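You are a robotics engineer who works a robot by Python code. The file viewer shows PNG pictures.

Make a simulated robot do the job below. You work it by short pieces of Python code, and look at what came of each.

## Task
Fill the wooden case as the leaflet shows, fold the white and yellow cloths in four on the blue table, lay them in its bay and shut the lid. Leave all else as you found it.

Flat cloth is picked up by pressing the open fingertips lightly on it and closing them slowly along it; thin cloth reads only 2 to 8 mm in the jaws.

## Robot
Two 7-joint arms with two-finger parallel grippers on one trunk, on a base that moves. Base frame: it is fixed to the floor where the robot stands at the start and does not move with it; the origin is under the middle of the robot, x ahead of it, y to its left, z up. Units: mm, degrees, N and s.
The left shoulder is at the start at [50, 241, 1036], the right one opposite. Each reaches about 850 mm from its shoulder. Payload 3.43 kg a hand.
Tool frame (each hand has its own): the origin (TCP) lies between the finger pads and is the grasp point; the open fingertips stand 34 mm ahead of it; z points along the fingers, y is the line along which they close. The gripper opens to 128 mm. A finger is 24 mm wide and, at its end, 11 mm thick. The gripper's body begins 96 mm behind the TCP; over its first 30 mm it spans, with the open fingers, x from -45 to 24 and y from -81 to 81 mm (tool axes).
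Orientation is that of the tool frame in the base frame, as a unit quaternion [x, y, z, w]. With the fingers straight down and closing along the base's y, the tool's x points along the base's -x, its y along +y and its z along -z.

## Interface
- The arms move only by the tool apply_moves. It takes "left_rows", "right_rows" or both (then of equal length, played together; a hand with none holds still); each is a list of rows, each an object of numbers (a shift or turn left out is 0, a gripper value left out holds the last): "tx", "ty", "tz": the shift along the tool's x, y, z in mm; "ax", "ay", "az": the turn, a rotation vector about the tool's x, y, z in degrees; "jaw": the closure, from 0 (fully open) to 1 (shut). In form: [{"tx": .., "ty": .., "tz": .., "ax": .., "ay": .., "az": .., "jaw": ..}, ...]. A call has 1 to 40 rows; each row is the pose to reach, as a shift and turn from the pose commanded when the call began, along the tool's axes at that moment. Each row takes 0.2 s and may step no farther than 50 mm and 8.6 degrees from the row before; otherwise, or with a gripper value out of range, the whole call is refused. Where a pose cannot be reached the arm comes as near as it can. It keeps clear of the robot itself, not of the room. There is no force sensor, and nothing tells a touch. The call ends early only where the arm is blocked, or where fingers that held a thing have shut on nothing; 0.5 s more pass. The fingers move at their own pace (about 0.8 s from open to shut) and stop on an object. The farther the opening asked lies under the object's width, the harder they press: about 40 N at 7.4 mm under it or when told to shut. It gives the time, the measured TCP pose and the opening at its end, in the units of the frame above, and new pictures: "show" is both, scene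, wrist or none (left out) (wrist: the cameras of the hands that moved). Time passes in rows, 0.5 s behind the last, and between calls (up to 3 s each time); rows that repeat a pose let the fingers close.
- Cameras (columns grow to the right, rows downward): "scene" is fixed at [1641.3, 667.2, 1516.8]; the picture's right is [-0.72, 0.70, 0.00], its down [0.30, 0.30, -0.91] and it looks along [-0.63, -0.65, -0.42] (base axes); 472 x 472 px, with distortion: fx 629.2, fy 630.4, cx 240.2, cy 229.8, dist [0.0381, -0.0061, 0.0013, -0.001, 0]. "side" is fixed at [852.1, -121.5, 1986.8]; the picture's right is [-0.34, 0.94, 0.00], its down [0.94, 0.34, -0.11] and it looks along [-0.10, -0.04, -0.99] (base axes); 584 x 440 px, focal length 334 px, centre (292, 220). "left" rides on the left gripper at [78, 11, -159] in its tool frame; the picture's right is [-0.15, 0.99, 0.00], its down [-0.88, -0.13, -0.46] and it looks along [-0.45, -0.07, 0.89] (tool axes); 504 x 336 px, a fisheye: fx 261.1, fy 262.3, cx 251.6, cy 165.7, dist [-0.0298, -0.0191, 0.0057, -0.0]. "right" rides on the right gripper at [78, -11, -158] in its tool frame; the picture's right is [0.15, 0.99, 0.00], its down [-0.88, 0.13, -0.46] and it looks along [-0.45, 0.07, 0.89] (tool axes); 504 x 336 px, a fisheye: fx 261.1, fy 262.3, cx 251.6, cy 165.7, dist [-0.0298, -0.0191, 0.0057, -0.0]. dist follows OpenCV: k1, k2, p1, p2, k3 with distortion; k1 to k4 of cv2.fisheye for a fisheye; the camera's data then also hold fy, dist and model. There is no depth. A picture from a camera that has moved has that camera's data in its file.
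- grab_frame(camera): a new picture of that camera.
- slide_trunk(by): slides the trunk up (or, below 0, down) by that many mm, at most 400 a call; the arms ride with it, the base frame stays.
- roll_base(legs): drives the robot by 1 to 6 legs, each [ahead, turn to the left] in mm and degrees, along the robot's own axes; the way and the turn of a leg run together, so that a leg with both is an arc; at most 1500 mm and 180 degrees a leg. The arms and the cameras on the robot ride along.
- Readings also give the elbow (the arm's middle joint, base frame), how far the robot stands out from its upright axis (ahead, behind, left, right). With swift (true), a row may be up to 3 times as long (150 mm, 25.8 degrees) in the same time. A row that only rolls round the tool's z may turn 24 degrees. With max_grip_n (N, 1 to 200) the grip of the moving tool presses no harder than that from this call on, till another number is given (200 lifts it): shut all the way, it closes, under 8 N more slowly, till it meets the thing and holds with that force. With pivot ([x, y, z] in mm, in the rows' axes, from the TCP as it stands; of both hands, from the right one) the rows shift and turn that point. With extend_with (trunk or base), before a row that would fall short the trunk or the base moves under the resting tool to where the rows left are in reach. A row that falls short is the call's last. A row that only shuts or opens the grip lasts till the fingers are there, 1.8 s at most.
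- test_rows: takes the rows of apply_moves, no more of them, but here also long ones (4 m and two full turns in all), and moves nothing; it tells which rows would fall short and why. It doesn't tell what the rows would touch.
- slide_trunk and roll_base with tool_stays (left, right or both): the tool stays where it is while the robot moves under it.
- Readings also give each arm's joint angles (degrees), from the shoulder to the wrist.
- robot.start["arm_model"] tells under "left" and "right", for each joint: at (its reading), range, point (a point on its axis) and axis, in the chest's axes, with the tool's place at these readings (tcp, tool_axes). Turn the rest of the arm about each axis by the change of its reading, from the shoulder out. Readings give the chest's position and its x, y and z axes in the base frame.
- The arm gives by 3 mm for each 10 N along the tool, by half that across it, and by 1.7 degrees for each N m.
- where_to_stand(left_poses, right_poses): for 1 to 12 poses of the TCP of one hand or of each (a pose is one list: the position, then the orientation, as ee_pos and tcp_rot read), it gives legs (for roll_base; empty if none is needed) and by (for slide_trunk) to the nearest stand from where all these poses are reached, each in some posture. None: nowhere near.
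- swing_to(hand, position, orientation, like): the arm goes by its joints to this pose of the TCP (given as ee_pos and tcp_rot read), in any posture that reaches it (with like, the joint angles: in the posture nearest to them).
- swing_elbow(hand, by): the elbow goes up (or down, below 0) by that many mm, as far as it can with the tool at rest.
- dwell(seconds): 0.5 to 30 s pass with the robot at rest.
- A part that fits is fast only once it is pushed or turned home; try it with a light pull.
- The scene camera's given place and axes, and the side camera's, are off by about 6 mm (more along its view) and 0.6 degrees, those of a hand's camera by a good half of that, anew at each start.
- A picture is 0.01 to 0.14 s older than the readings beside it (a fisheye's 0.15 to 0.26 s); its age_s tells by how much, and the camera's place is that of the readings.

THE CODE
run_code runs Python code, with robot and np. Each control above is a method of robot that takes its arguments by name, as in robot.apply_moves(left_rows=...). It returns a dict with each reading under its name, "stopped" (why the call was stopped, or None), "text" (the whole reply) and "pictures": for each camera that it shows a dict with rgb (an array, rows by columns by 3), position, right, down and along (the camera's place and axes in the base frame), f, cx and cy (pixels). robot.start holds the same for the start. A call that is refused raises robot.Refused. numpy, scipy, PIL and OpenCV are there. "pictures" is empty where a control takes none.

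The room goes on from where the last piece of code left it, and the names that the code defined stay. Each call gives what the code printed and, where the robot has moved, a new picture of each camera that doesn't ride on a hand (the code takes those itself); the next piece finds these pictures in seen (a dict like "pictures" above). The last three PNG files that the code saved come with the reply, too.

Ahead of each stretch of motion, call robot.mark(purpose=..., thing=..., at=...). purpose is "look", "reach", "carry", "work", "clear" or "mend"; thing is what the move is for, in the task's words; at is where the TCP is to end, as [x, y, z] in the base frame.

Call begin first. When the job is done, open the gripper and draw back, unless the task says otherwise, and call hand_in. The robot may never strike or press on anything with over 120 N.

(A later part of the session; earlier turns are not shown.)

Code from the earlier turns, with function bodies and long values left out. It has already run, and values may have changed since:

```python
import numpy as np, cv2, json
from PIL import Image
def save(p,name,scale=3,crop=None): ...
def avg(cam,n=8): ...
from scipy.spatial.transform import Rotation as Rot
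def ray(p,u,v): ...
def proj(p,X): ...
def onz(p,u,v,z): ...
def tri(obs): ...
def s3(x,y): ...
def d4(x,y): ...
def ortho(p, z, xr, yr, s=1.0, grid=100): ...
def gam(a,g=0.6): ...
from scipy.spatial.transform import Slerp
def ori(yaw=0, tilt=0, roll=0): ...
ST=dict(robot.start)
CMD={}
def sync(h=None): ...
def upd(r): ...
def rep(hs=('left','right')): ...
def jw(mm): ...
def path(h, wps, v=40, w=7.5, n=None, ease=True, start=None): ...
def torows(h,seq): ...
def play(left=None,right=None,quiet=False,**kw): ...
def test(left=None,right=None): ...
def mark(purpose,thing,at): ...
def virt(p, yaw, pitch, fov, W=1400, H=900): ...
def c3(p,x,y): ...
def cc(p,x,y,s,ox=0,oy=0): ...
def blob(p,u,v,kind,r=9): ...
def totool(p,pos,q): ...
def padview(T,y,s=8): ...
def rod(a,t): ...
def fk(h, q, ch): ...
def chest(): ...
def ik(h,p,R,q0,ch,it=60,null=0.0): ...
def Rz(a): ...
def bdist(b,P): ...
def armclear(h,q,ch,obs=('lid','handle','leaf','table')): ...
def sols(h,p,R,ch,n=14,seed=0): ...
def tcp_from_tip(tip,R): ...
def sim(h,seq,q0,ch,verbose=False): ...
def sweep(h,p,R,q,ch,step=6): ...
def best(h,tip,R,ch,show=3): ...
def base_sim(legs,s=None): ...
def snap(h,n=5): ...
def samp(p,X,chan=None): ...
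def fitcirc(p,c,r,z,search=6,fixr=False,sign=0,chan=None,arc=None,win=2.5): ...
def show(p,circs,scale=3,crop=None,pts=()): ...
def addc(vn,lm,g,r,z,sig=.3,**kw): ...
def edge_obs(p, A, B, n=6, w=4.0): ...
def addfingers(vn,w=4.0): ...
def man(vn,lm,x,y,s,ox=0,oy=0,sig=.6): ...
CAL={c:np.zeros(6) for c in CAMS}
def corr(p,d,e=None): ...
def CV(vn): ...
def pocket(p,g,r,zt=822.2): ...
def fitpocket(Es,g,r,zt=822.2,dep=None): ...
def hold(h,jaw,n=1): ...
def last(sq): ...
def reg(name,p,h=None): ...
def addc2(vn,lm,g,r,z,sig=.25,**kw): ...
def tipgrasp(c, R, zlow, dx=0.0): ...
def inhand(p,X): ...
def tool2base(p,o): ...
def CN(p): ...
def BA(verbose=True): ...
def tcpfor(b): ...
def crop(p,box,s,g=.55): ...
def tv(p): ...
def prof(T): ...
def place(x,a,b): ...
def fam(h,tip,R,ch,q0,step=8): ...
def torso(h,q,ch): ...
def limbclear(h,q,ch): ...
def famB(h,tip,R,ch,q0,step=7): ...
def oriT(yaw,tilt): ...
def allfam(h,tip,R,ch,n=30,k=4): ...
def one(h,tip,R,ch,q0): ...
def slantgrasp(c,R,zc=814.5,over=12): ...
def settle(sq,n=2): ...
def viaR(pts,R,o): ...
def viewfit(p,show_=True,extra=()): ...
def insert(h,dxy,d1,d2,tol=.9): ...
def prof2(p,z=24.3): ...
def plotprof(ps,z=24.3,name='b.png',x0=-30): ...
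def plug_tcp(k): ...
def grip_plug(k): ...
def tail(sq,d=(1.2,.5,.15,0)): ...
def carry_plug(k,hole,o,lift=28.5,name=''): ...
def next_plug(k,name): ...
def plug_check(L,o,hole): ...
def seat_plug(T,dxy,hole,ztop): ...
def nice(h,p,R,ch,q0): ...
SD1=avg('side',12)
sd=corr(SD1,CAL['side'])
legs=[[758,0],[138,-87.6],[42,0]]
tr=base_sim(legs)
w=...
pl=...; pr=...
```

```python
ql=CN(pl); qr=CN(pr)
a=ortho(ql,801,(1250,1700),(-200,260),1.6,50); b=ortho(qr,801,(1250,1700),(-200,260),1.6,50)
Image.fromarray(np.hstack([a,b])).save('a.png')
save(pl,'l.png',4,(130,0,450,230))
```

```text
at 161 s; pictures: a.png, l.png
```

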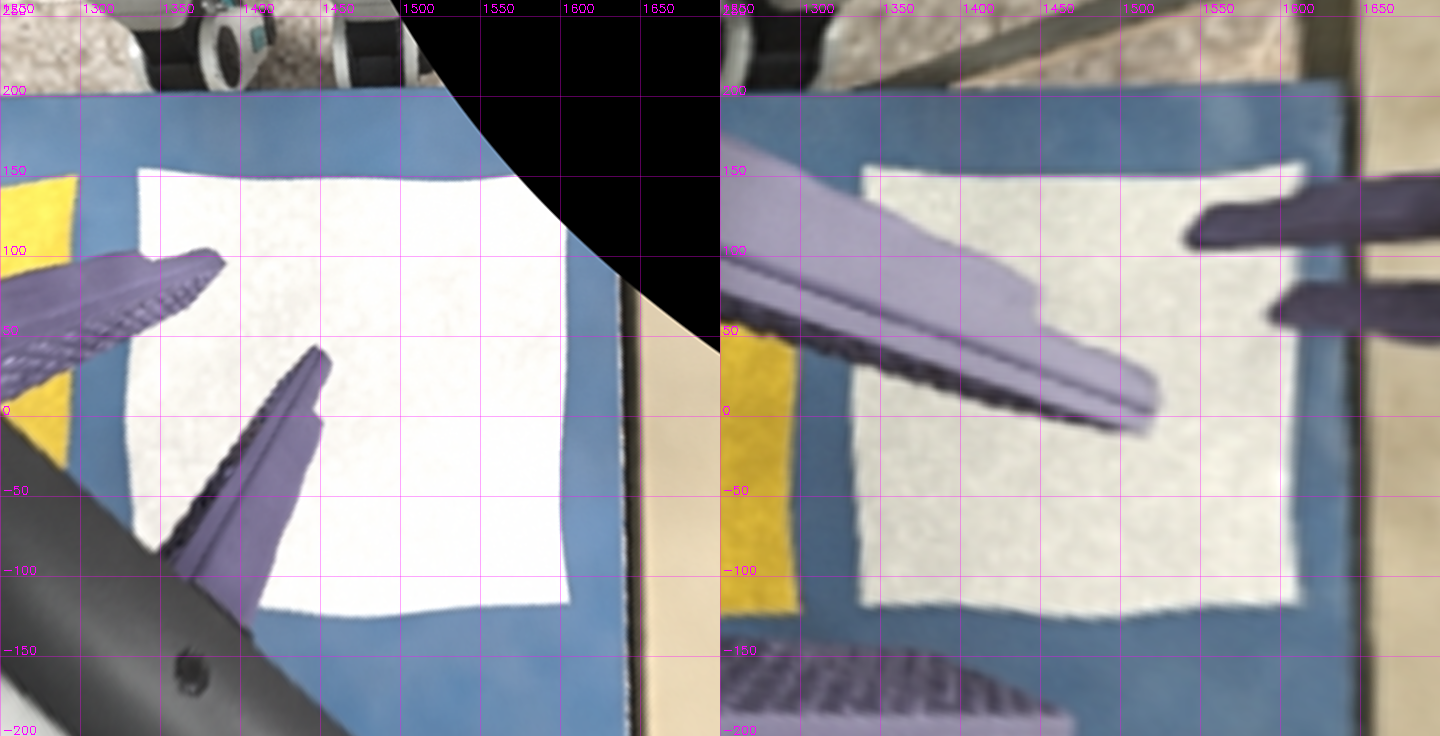

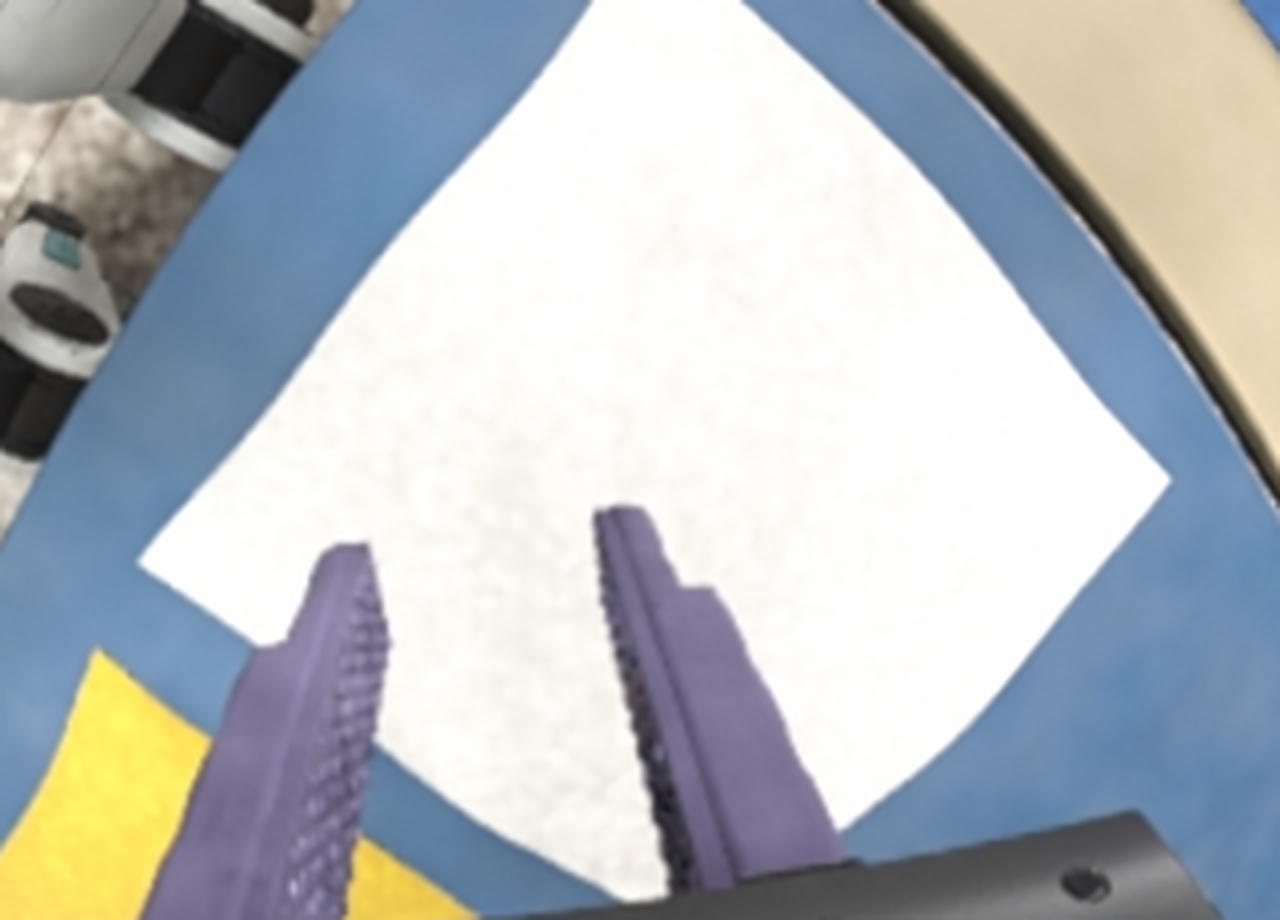

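```python
RF=ori(-179.3)
YL=np.array([1280.,-122.5+29,834]); YR=np.array([1039.,-125+29,834])
def both(wl,wr,v=45,w=7.5,sl=None,sr=None,n=None):
    a=path('left',wl,v=v,w=w,start=sl,n=n); b=path('right',wr,v=v,w=w,start=sr,n=n); n=max(len(a),len(b))
    return path('left',wl,v=v,w=w,n=n,start=sl),path('right',wr,v=v,w=w,n=n,start=sr)
sl,sr=both([(YL+[25,30,75],ori(-172),jw(44)),(YL+[0,0,22],RF,jw(44))],[(YR+[12,22,110],oriT(-2,8),jw(44)),(YR+[0,0,22],RF,jw(44))])
sl=tail(sl,(1.5,.3,0)); sr=tail(sr,(1.5,.3,0)); print(len(sl),len(sr))
r=test(left=sl,right=sr)
o=sim('right',sr,ST['right_joint angles'],chest()); print(o[-1], min(x[4][0] for x in o))
o=sim('left',sl,ST['left_joint angles'],chest()); print(o[-1], min(x[4][0] for x in o))
```

```text
13 13
every row is in reach
(array([ 115.3,   34.9, -145.5,   81.9,  -58.8,   56.6,  -61.4]), np.float64(0.0003450454776181449), np.float64(1.5333315804617378e-05), array([ 928.4,  135.6, 1248.6]), (107, 'body', 'leaf')) 107
(array([  88.7,  -10.5, -102.9,   45.4,   98.1,  -80.1,  -36.2]), np.float64(0.0005656961193585794), np.float64(4.0321609655348085e-05), array([1504.8,  100.2, 1140.8]), (65, 'body', 'leaf')) 65
at 161 s; pictures: scene, side
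```

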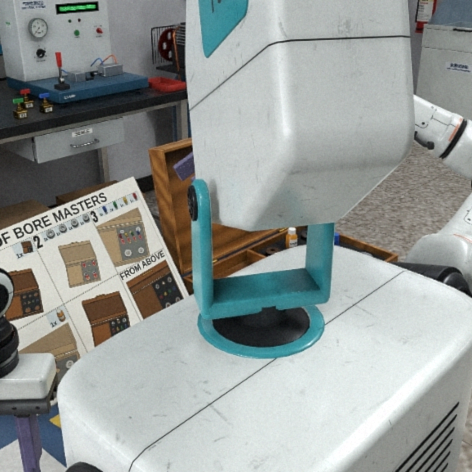

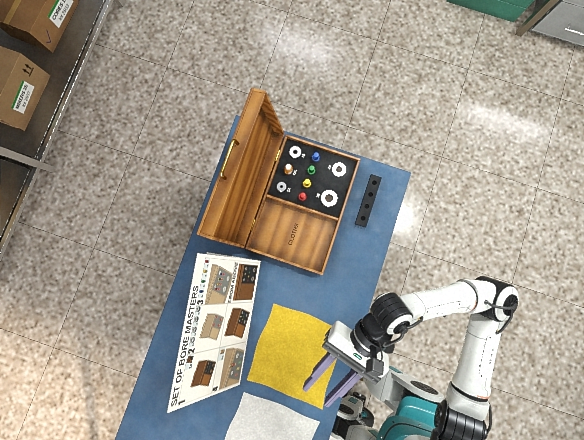

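```python
mark('reach','yellow cloth',YR)
play(left=sl,right=sr)
pl=snap('left',5); pr=snap('right',5); ql=CN(pl); qr=CN(pr)
def tips(p):
    o=p['open']/2; return [tool2base(p,np.array([x,s*y,34.])) for x in(-12,12) for s in(-1,1) for y in(o,o+11)]
def flat(P,z=801): return [np.array([a[0],a[1],z]) for a in P]
a=show(ql,[],scale=3,crop=(100,30,420,240),pts=flat(tips(pl))); b=show(qr,[],scale=3,crop=(100,30,420,240),pts=flat(tips(pr)))
Image.fromarray(np.vstack([a,b])).save('a.png')
```

```text
t 163.5 stopped None base [1326.4, 439.4, -87.7] chest [1325.7, 443.8, 1151.7]
  left [1279.5  -94.4  856.5] err [-0.5 -0.9  0.5] rot err [-0.1 -0.1 -0. ] open 43.9 J [88.3, -10.6, -101.9, 45.2, 96.9, -80.7, -36.2] elb [1504.0, 100.0, 1139.0]
  right [1038.9  -96.6  855.6] err [-0.1 -0.6 -0.4] rot err [-0.1 -0.   0.2] open 45.5 J [104.3, 43.5, -124.1, 82.0, -75.5, 68.0, -56.0] elb [895.0, 145.0, 1199.0]
at 164 s; pictures: scene, side, a.png
```

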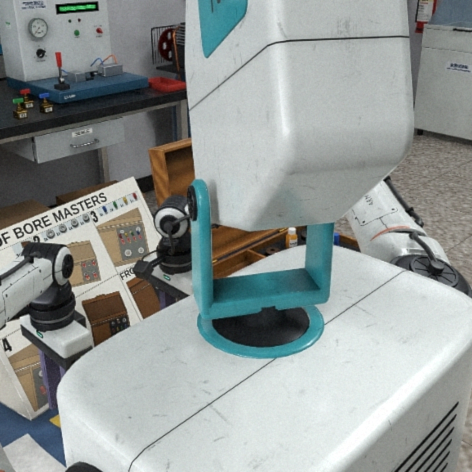

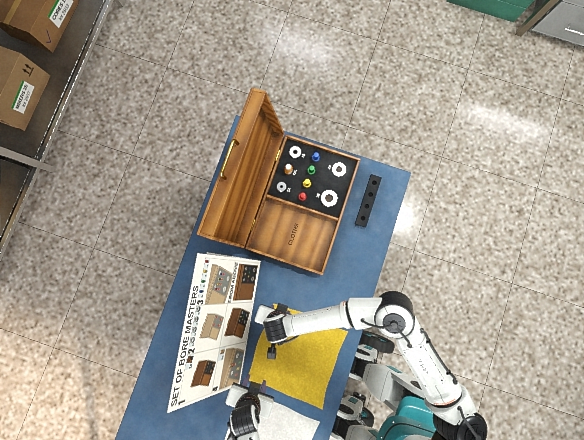

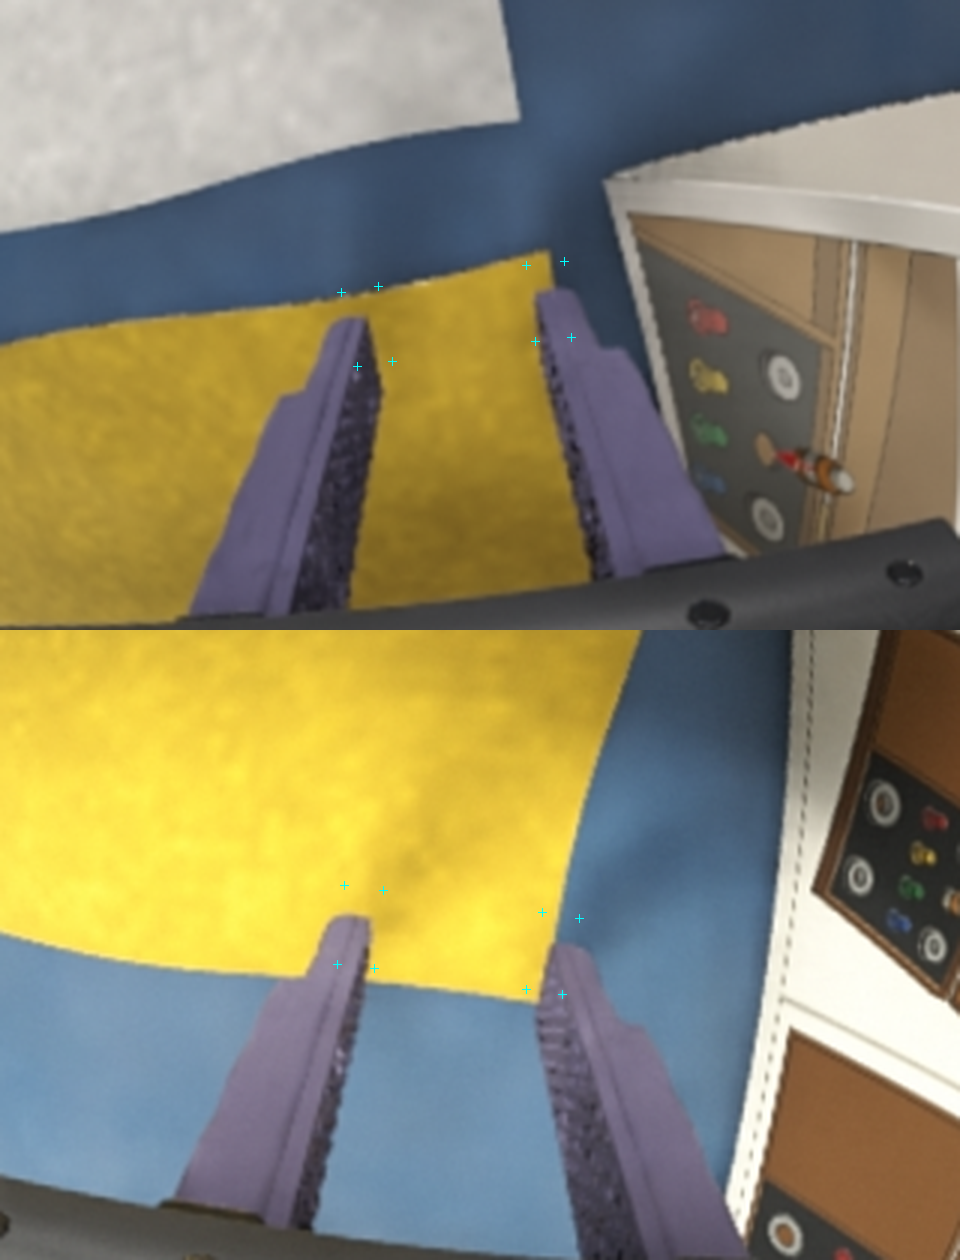

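```python
YL=np.array([1279.5,-91.5,833.3]); YR=np.array([1039.5,-92.5,833.3])
mark('reach','yellow cloth',YR)
sl=[(YL+[0,0,z],RF,jw(44)) for z in(13,5,1.5,0)]; sr=[(YR+[0,0,z],RF,jw(44)) for z in(13,5,1.5,0)]
play(left=sl,right=sr)
def look(name='a.png',crop=(100,30,420,240),scale=3,pts=False):
    global pl,pr,ql,qr
    pl=snap('left',4); pr=snap('right',4); ql=CN(pl); qr=CN(pr)
    a=show(ql,[],scale=scale,crop=crop,pts=flat(tips(pl)) if pts else ()); b=show(qr,[],scale=scale,crop=crop,pts=flat(tips(pr)) if pts else ())
    Image.fromarray(np.vstack([a,b])).save(name)
look()
```

```text
t 165.1 stopped None base [1326.4, 439.4, -87.7] chest [1325.9, 444.9, 1151.8]
  left [1279.2  -92.1  836.1] err [-0.3 -0.6  2.8] rot err [-0.2 -0.  -0. ] open 43.9 J [86.0, -10.9, -102.4, 44.5, 95.4, -79.0, -36.2] elb [1503.0, 101.0, 1127.0]
  right [1039.8  -92.8  835.8] err [ 0.3 -0.3  2.5] rot err [-0.2 -0.   0.1] open 44.4 J [102.0, 43.4, -124.4, 82.2, -76.8, 65.7, -55.2] elb [895.0, 143.1, 1190.0]
at 165 s; pictures: scene, side, a.png
```

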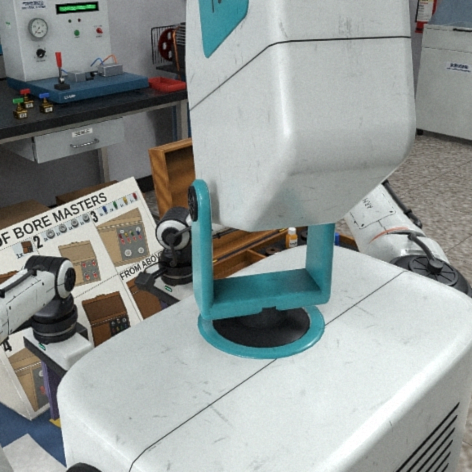

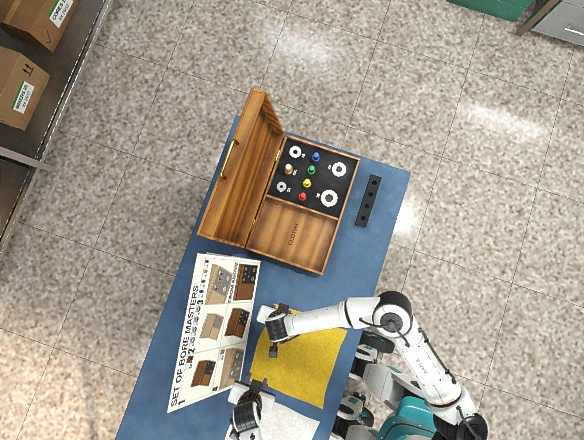

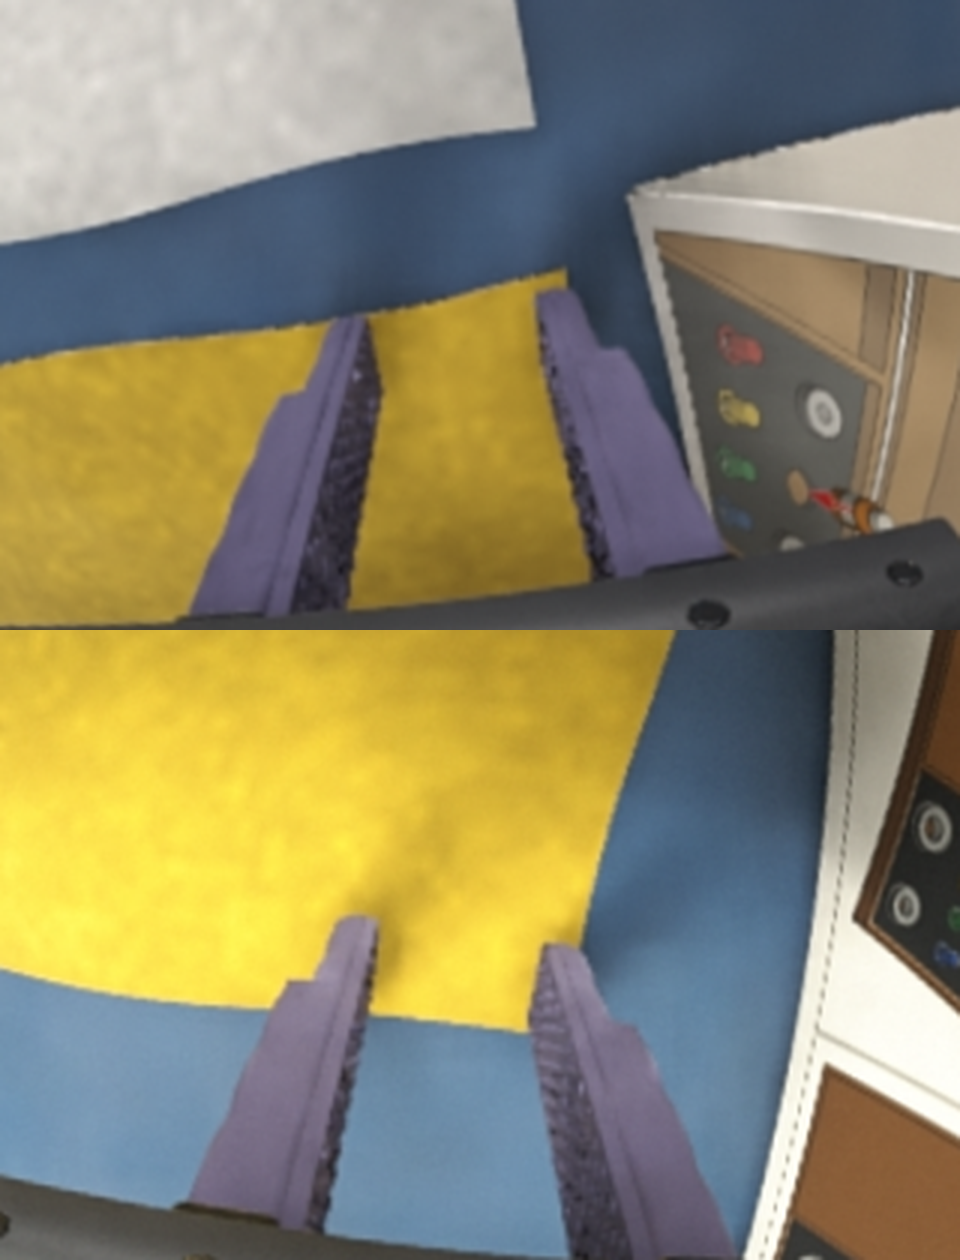

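```python
def pinch(P,R,o0,d,z,steps=7):
    # close from o0; the finger on side d stays where it is
    os_=list(np.linspace(o0,10,steps+1)[1:])+[0,0]
    d=np.array([d[0],d[1],0.]); P=np.array([P[0],P[1],z])
    out=[]
    for i,o in enumerate(os_):
        out.append((P+d*(o0-max(o,4))/2,R,1.0 if o==0 else jw(o)))
    return out
mark('work','yellow cloth',YR+[0,20,0])
play(left=pinch(YL,RF,44,(0,1),834.2),right=pinch(YR,RF,44,(0,1),834.0))
look()
```

```text
t 167.2 stopped None base [1326.4, 439.4, -87.7] chest [1325.9, 444.5, 1151.9]
  left [1278.9  -71.8  836.1] err [-0.6 -0.3  1.9] rot err [-0.2  0.1 -0.1] open 2.8 J [87.7, -7.7, -104.1, 53.9, 96.3, -77.3, -30.4] elb [1520.0, 97.0, 1135.0]
  right [1039.6  -73.5  835.8] err [ 0.1 -1.   1.8] rot err [-0.3 -0.  -0. ] open 2.5 J [103.5, 46.2, -125.3, 88.0, -79.0, 65.1, -51.9] elb [883.0, 153.0, 1193.0]
at 167 s; pictures: scene, side, a.png
```

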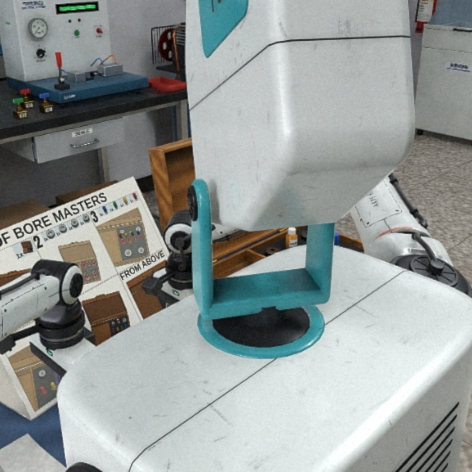

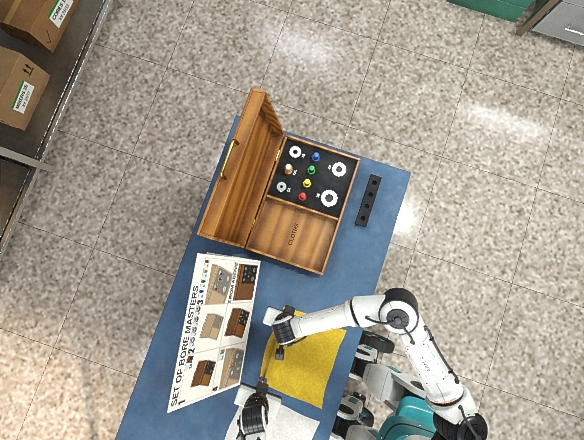

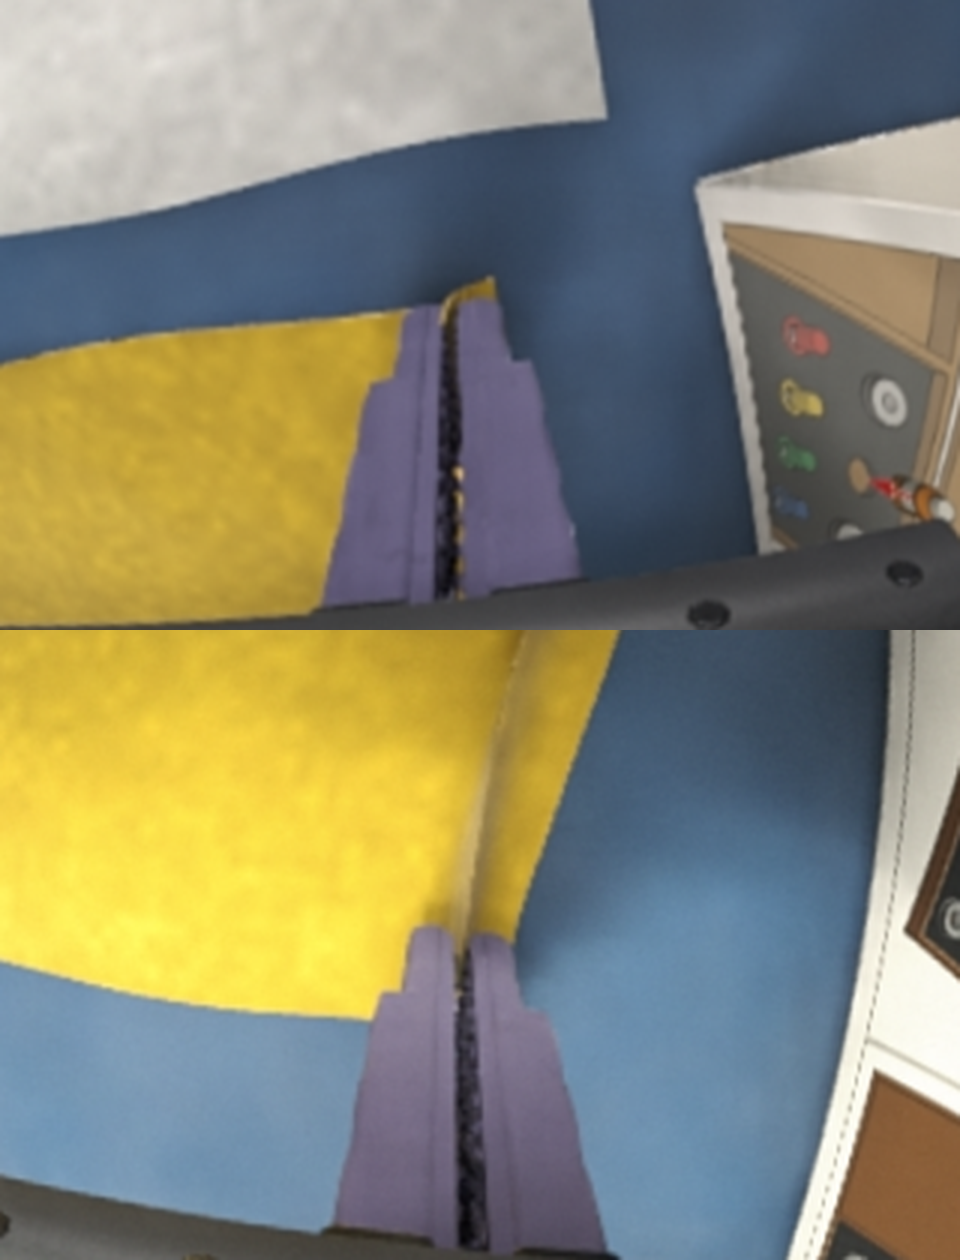

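```python
def arc(P0,P1,h,R0_,R1_=None,n=10,t1=1.0,zend=None):
    # half ellipse from P0 to P1, stopping at share t1 of the half turn
    R1_=R1_ or R0_; sl_=Slerp([0,1],Rot.concatenate([R0_,R1_])); out=[]
    sp=np.ones(n); sp[0]=.6; sp[-1]=.5; u=np.cumsum(sp)/sp.sum()
    for k in u:
        th=k*t1*np.pi; s=(1-np.cos(th))/2
        out.append((np.array(P0)*(1-s)+np.array(P1)*s+[0,0,h*np.sin(th)],sl_(min(1,k)),1.0))
    return out
L0=np.array([1279.5,-71.5,836]); R0p=np.array([1039.5,-72.5,836])
L1=np.array([1282.5,96,838]); R1p=np.array([1041.5,95,838])
sl=arc(L0,L1,66,RF,n=11,t1=.9); sr=arc(R0p,R1p,66,RF,n=11,t1=.9)
sl=tail(sl,(2,.5,0)); sr=tail(sr,(2,.5,0))
r=test(left=sl,right=sr)
if 'every row' in r['text']:
    mark('work','yellow cloth',R1p)
    play(left=sl,right=sr)
    look(crop=(0,0,504,260),scale=2)
    sd=corr(avg('side',4),CAL['side']); Image.fromarray(ortho(sd,803,(950,1400),(-170,220),2,50)).save('b.png')
```

```text
every row is in reach
t 170.1 stopped None base [1326.4, 439.4, -87.7] chest [1325.6, 443.9, 1152.1]
  left [1282.2   91.7  858.8] err [-0.2 -0.2  0.5] rot err [-0.1  0.1 -0. ] open 2.8 J [95.0, 2.1, -105.1, 99.0, 92.6, -74.4, 4.3] elb [1573.0, 94.0, 1174.0]
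  right [1041.1   90.7  858.5] err [-0.4 -0.2  0.2] rot err [-0.1 -0.1 -0. ] open 2.5 J [108.9, 70.5, -123.8, 128.2, -95.0, 73.6, -31.8] elb [805.0, 257.0, 1180.0]
at 170 s; pictures: scene, side, a.png, b.png
```

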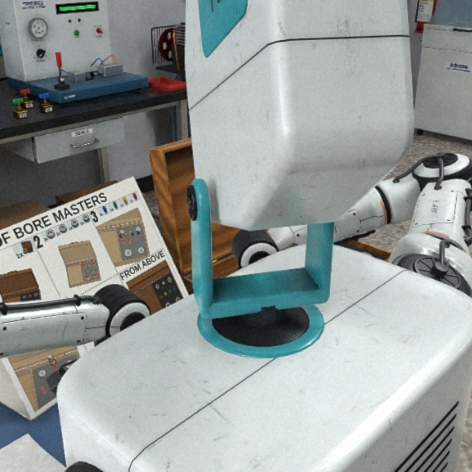

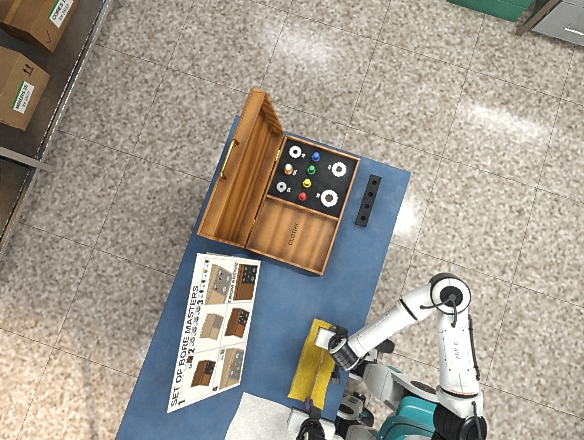

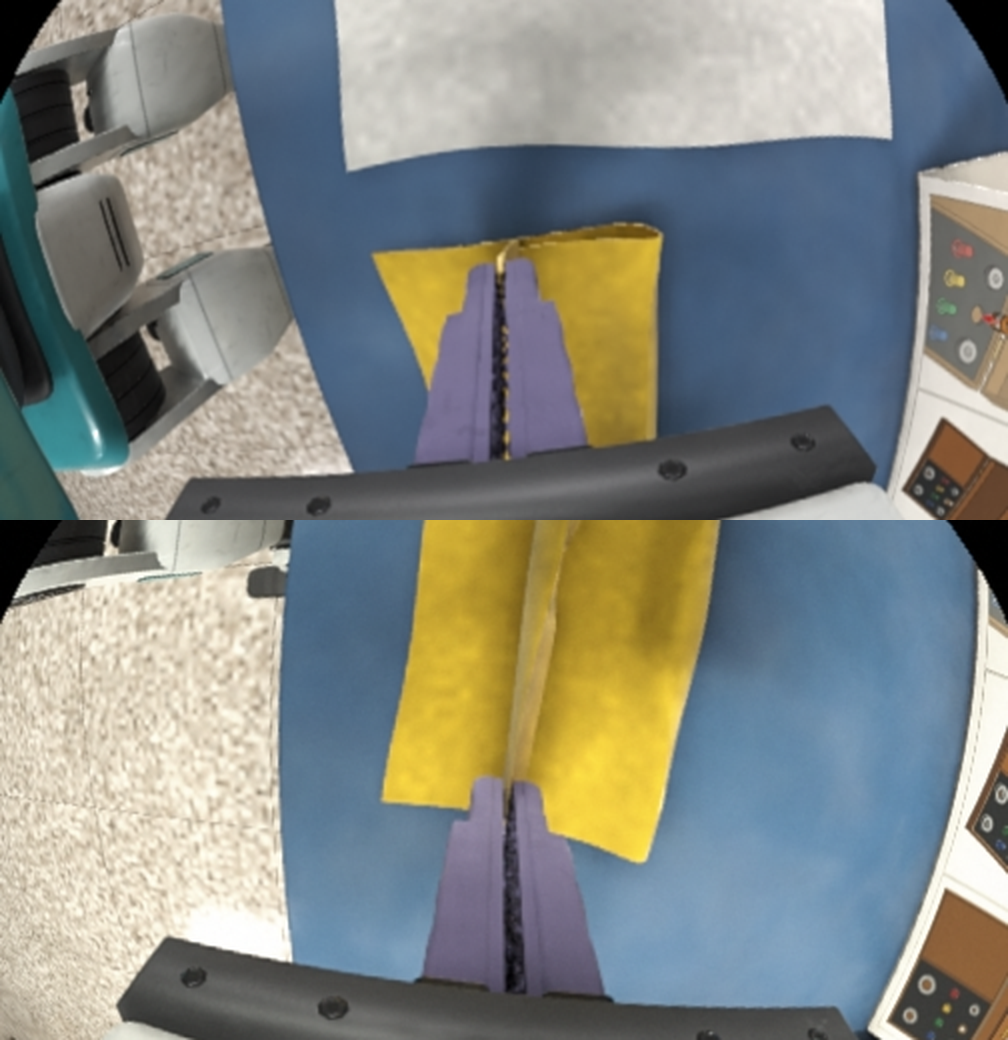

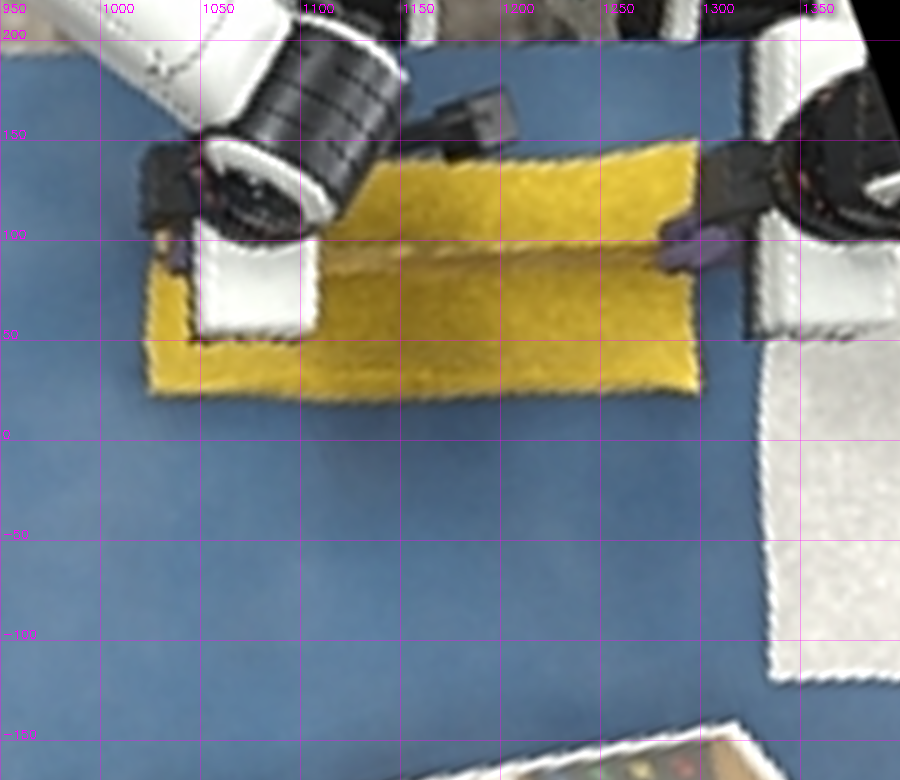

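```python
def release(P,R,d,z,o=56):
    d=np.array([d[0],d[1],0.]); P=np.array([P[0],P[1],z])
    return [(P+[0,0,4],R,1.0),(P,R,1.0),(P+d*4,R,jw(16)),(P+d*14,R,jw(36)),(P+d*(o/2-2)+[0,0,1],R,jw(o)),(P+d*(o/2)+[0,0,3],R,jw(o))]
mark('work','yellow cloth',[1041,120,850])
play(left=release((1282.3,92.5),RF,(0,1),846),right=release((1041.5,92),RF,(0,1),846))
look(crop=(100,30,420,240),scale=3)
sd=corr(avg('side',4),CAL['side']); Image.fromarray(ortho(sd,803,(950,1400),(-170,220),2,50)).save('b.png')
```

```text
t 171.6 stopped None base [1326.4, 439.4, -87.7] chest [1325.6, 443.9, 1152.1]
  left [1282.3  120.1  849.2] err [ 0.  -0.4  0.2] rot err [-0.2  0.1 -0.1] open 56.6 J [94.2, 1.6, -105.9, 103.9, 90.1, -73.6, 10.1] elb [1570.0, 93.0, 1169.0]
  right [1040.6  120.3  849. ] err [-0.9  0.3  0. ] rot err [-0.1 -0.1 -0. ] open 56.6 J [107.4, 74.4, -124.6, 133.9, -99.3, 73.8, -29.0] elb [797.0, 275.0, 1171.0]
at 172 s; pictures: scene, side, a.png, b.png
```

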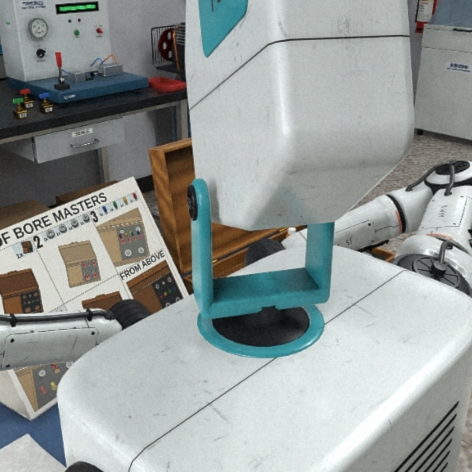

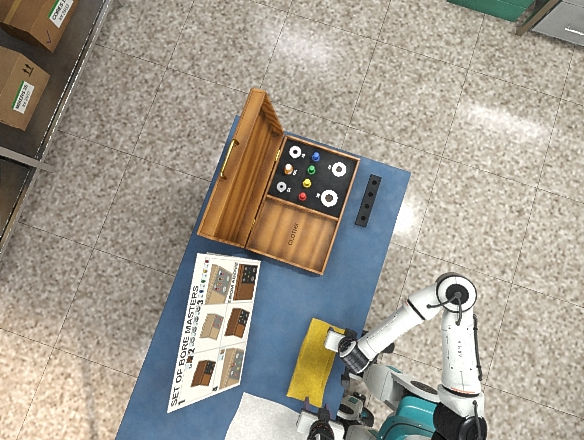

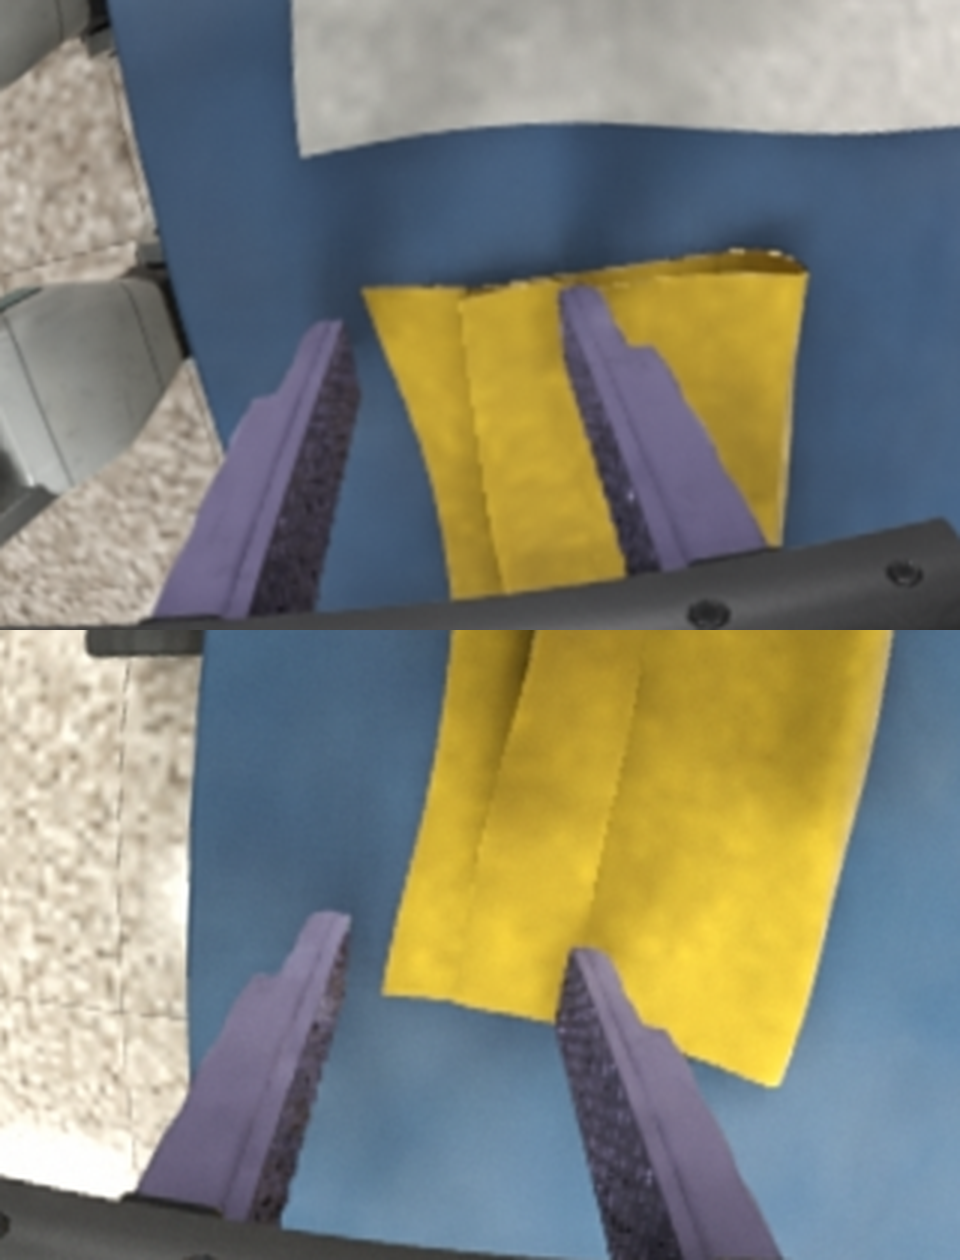

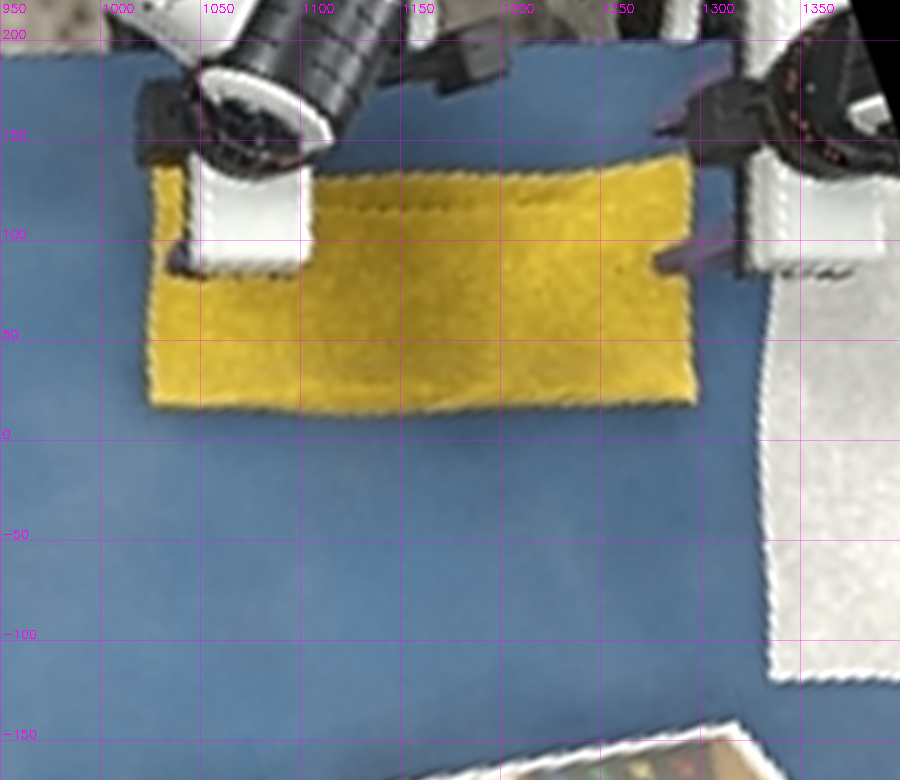

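```python
pl=snap('left',10); pr=snap('right',10); ql=CN(pl); qr=CN(pr)
def enh(p,crop,scale,g=2.5):
    a=p['rgb'].astype(float)[crop[1]:crop[3],crop[0]:crop[2]]
    from scipy.ndimage import gaussian_filter
    m=gaussian_filter(a,(10,10,0)); b=np.clip(m*.85+(a-m)*g,0,255).astype(np.uint8)
    return np.array(Image.fromarray(b).resize((b.shape[1]*scale,b.shape[0]*scale),Image.LANCZOS))
Image.fromarray(enh(pl,(205,95,385,235),6)).save('a.png')
Image.fromarray(enh(pr,(200,0,420,200),5)).save('b.png')
sd=corr(avg('side',10),CAL['side']); Image.fromarray(np.hstack([ortho(ql,805,(1150,1330),(0,170),3,20),ortho(qr,805,(1000,1230),(0,170),3,20)])).save('c.png')
```

```text
at 172 s; pictures: a.png, b.png, c.png
```

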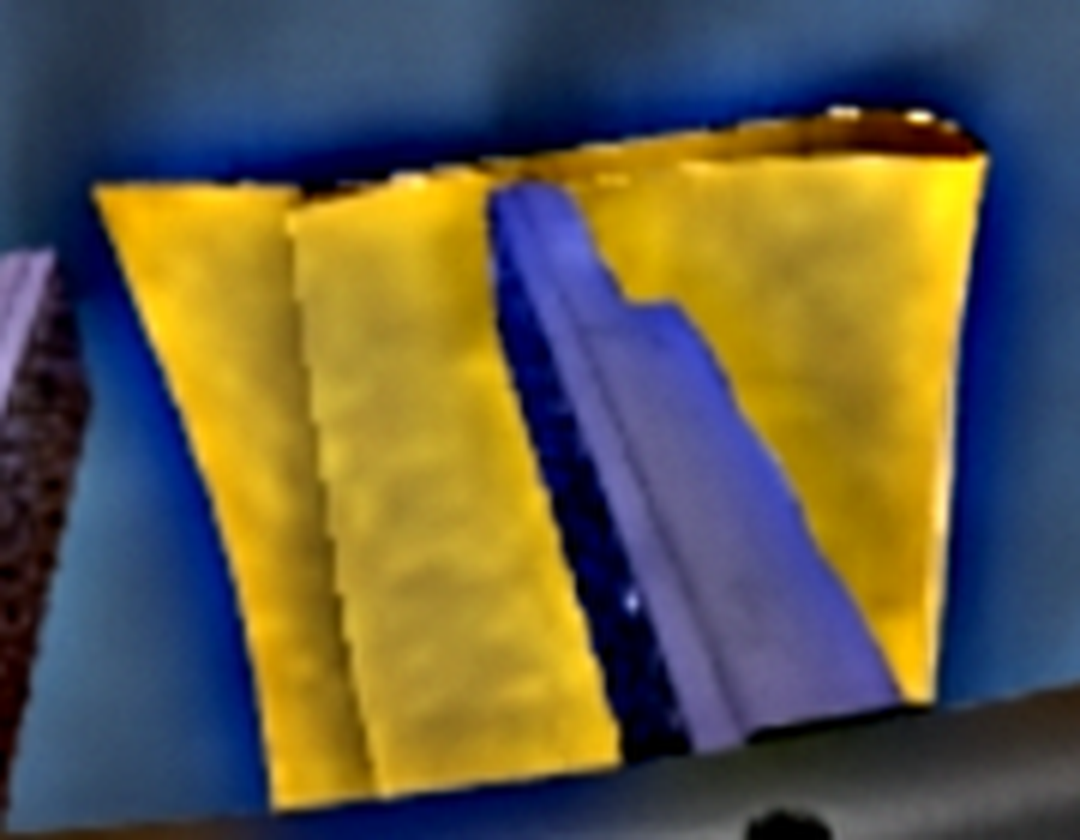

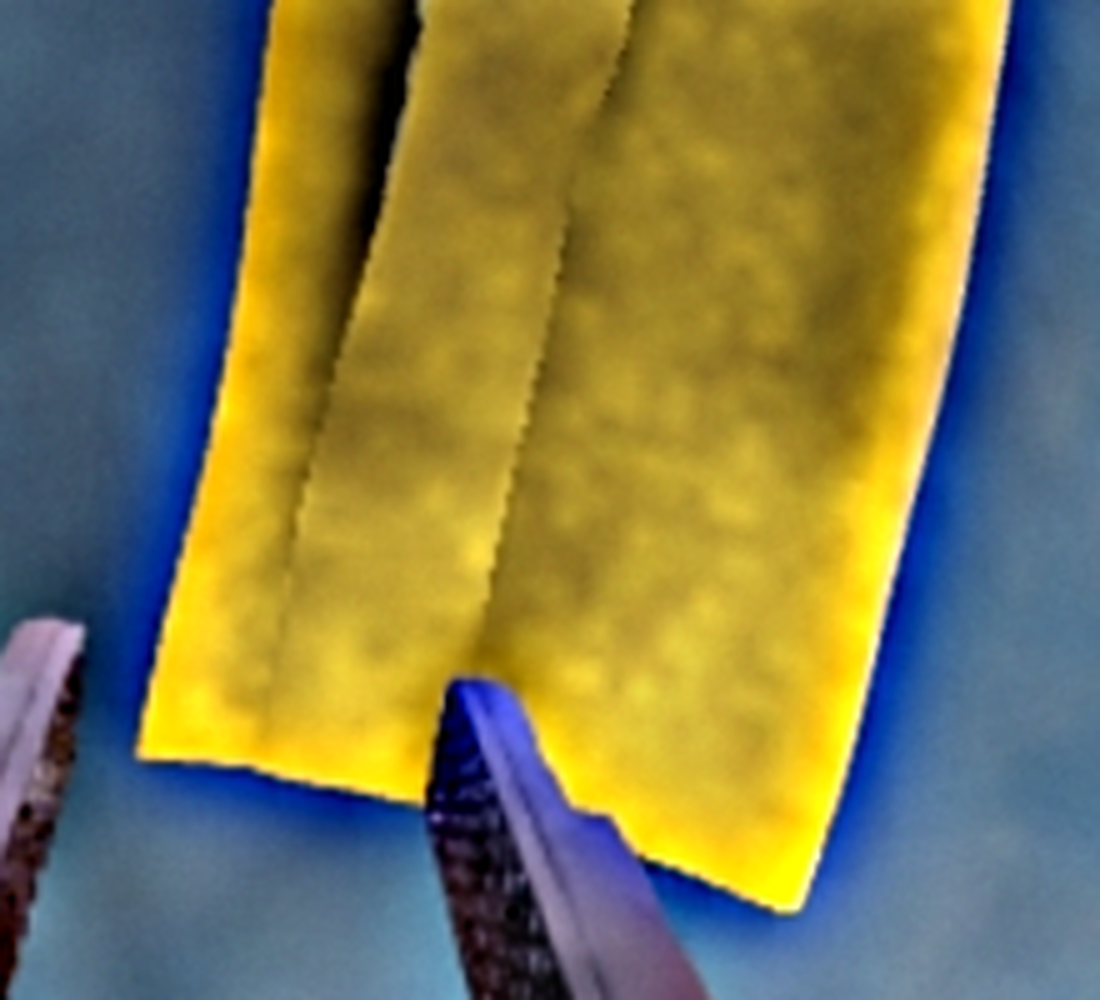

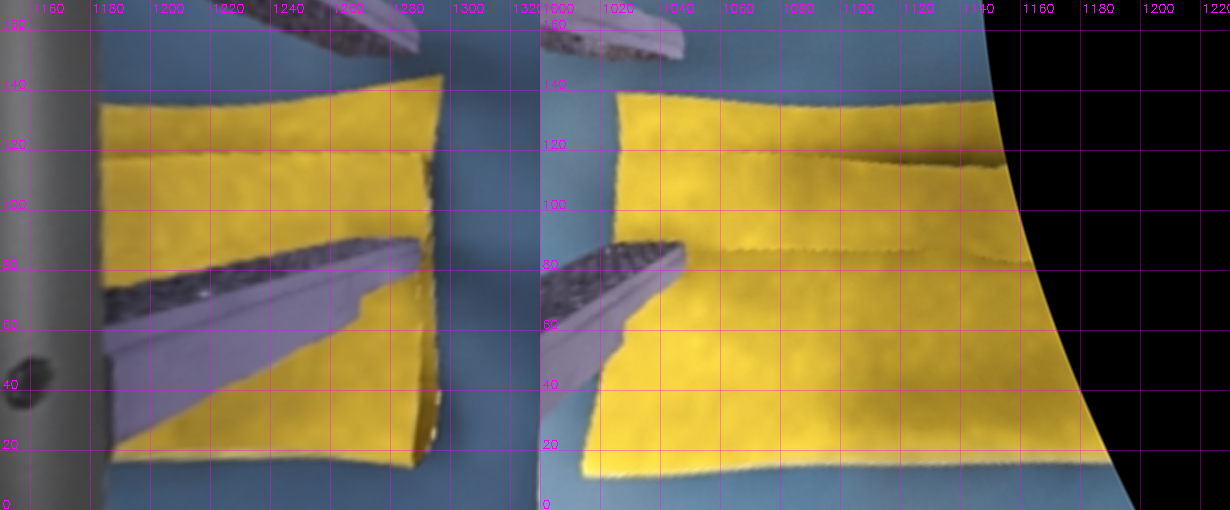

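```python
mark('clear','yellow cloth',[1040,75,882])
def up(P): 
    P=np.array(P,float); return [(P+d,RF,jw(56)) for d in ([0,1,10],[0,-4,24],[0,-22,32],[0,-40,33.5],[0,-44,33],[0,-45,33])]
play(left=up(CMD['left'][0]),right=up(CMD['right'][0]))
look(crop=(100,30,420,240),scale=3)
sd=corr(avg('side',4),CAL['side']); Image.fromarray(ortho(sd,803,(950,1400),(-170,220),2,50)).save('b.png')
```

```text
t 173.2 stopped None base [1326.4, 439.4, -87.7] chest [1325.6, 443.9, 1152.1]
  left [1282.1   74.6  882.4] err [-0.2 -0.9  0.4] rot err [-0.1  0.1 -0. ] open 56.6 J [96.7, 2.6, -102.7, 96.3, 95.4, -76.9, 0.7] elb [1575.0, 95.0, 1184.0]
  right [1040.9   74.8  882.3] err [-0.6 -0.2  0.3] rot err [ 0.  -0.1 -0. ] open 56.6 J [109.8, 69.6, -119.6, 125.6, -90.7, 77.1, -34.1] elb [807.0, 253.0, 1185.0]
at 173 s; pictures: scene, side, a.png, b.png
```

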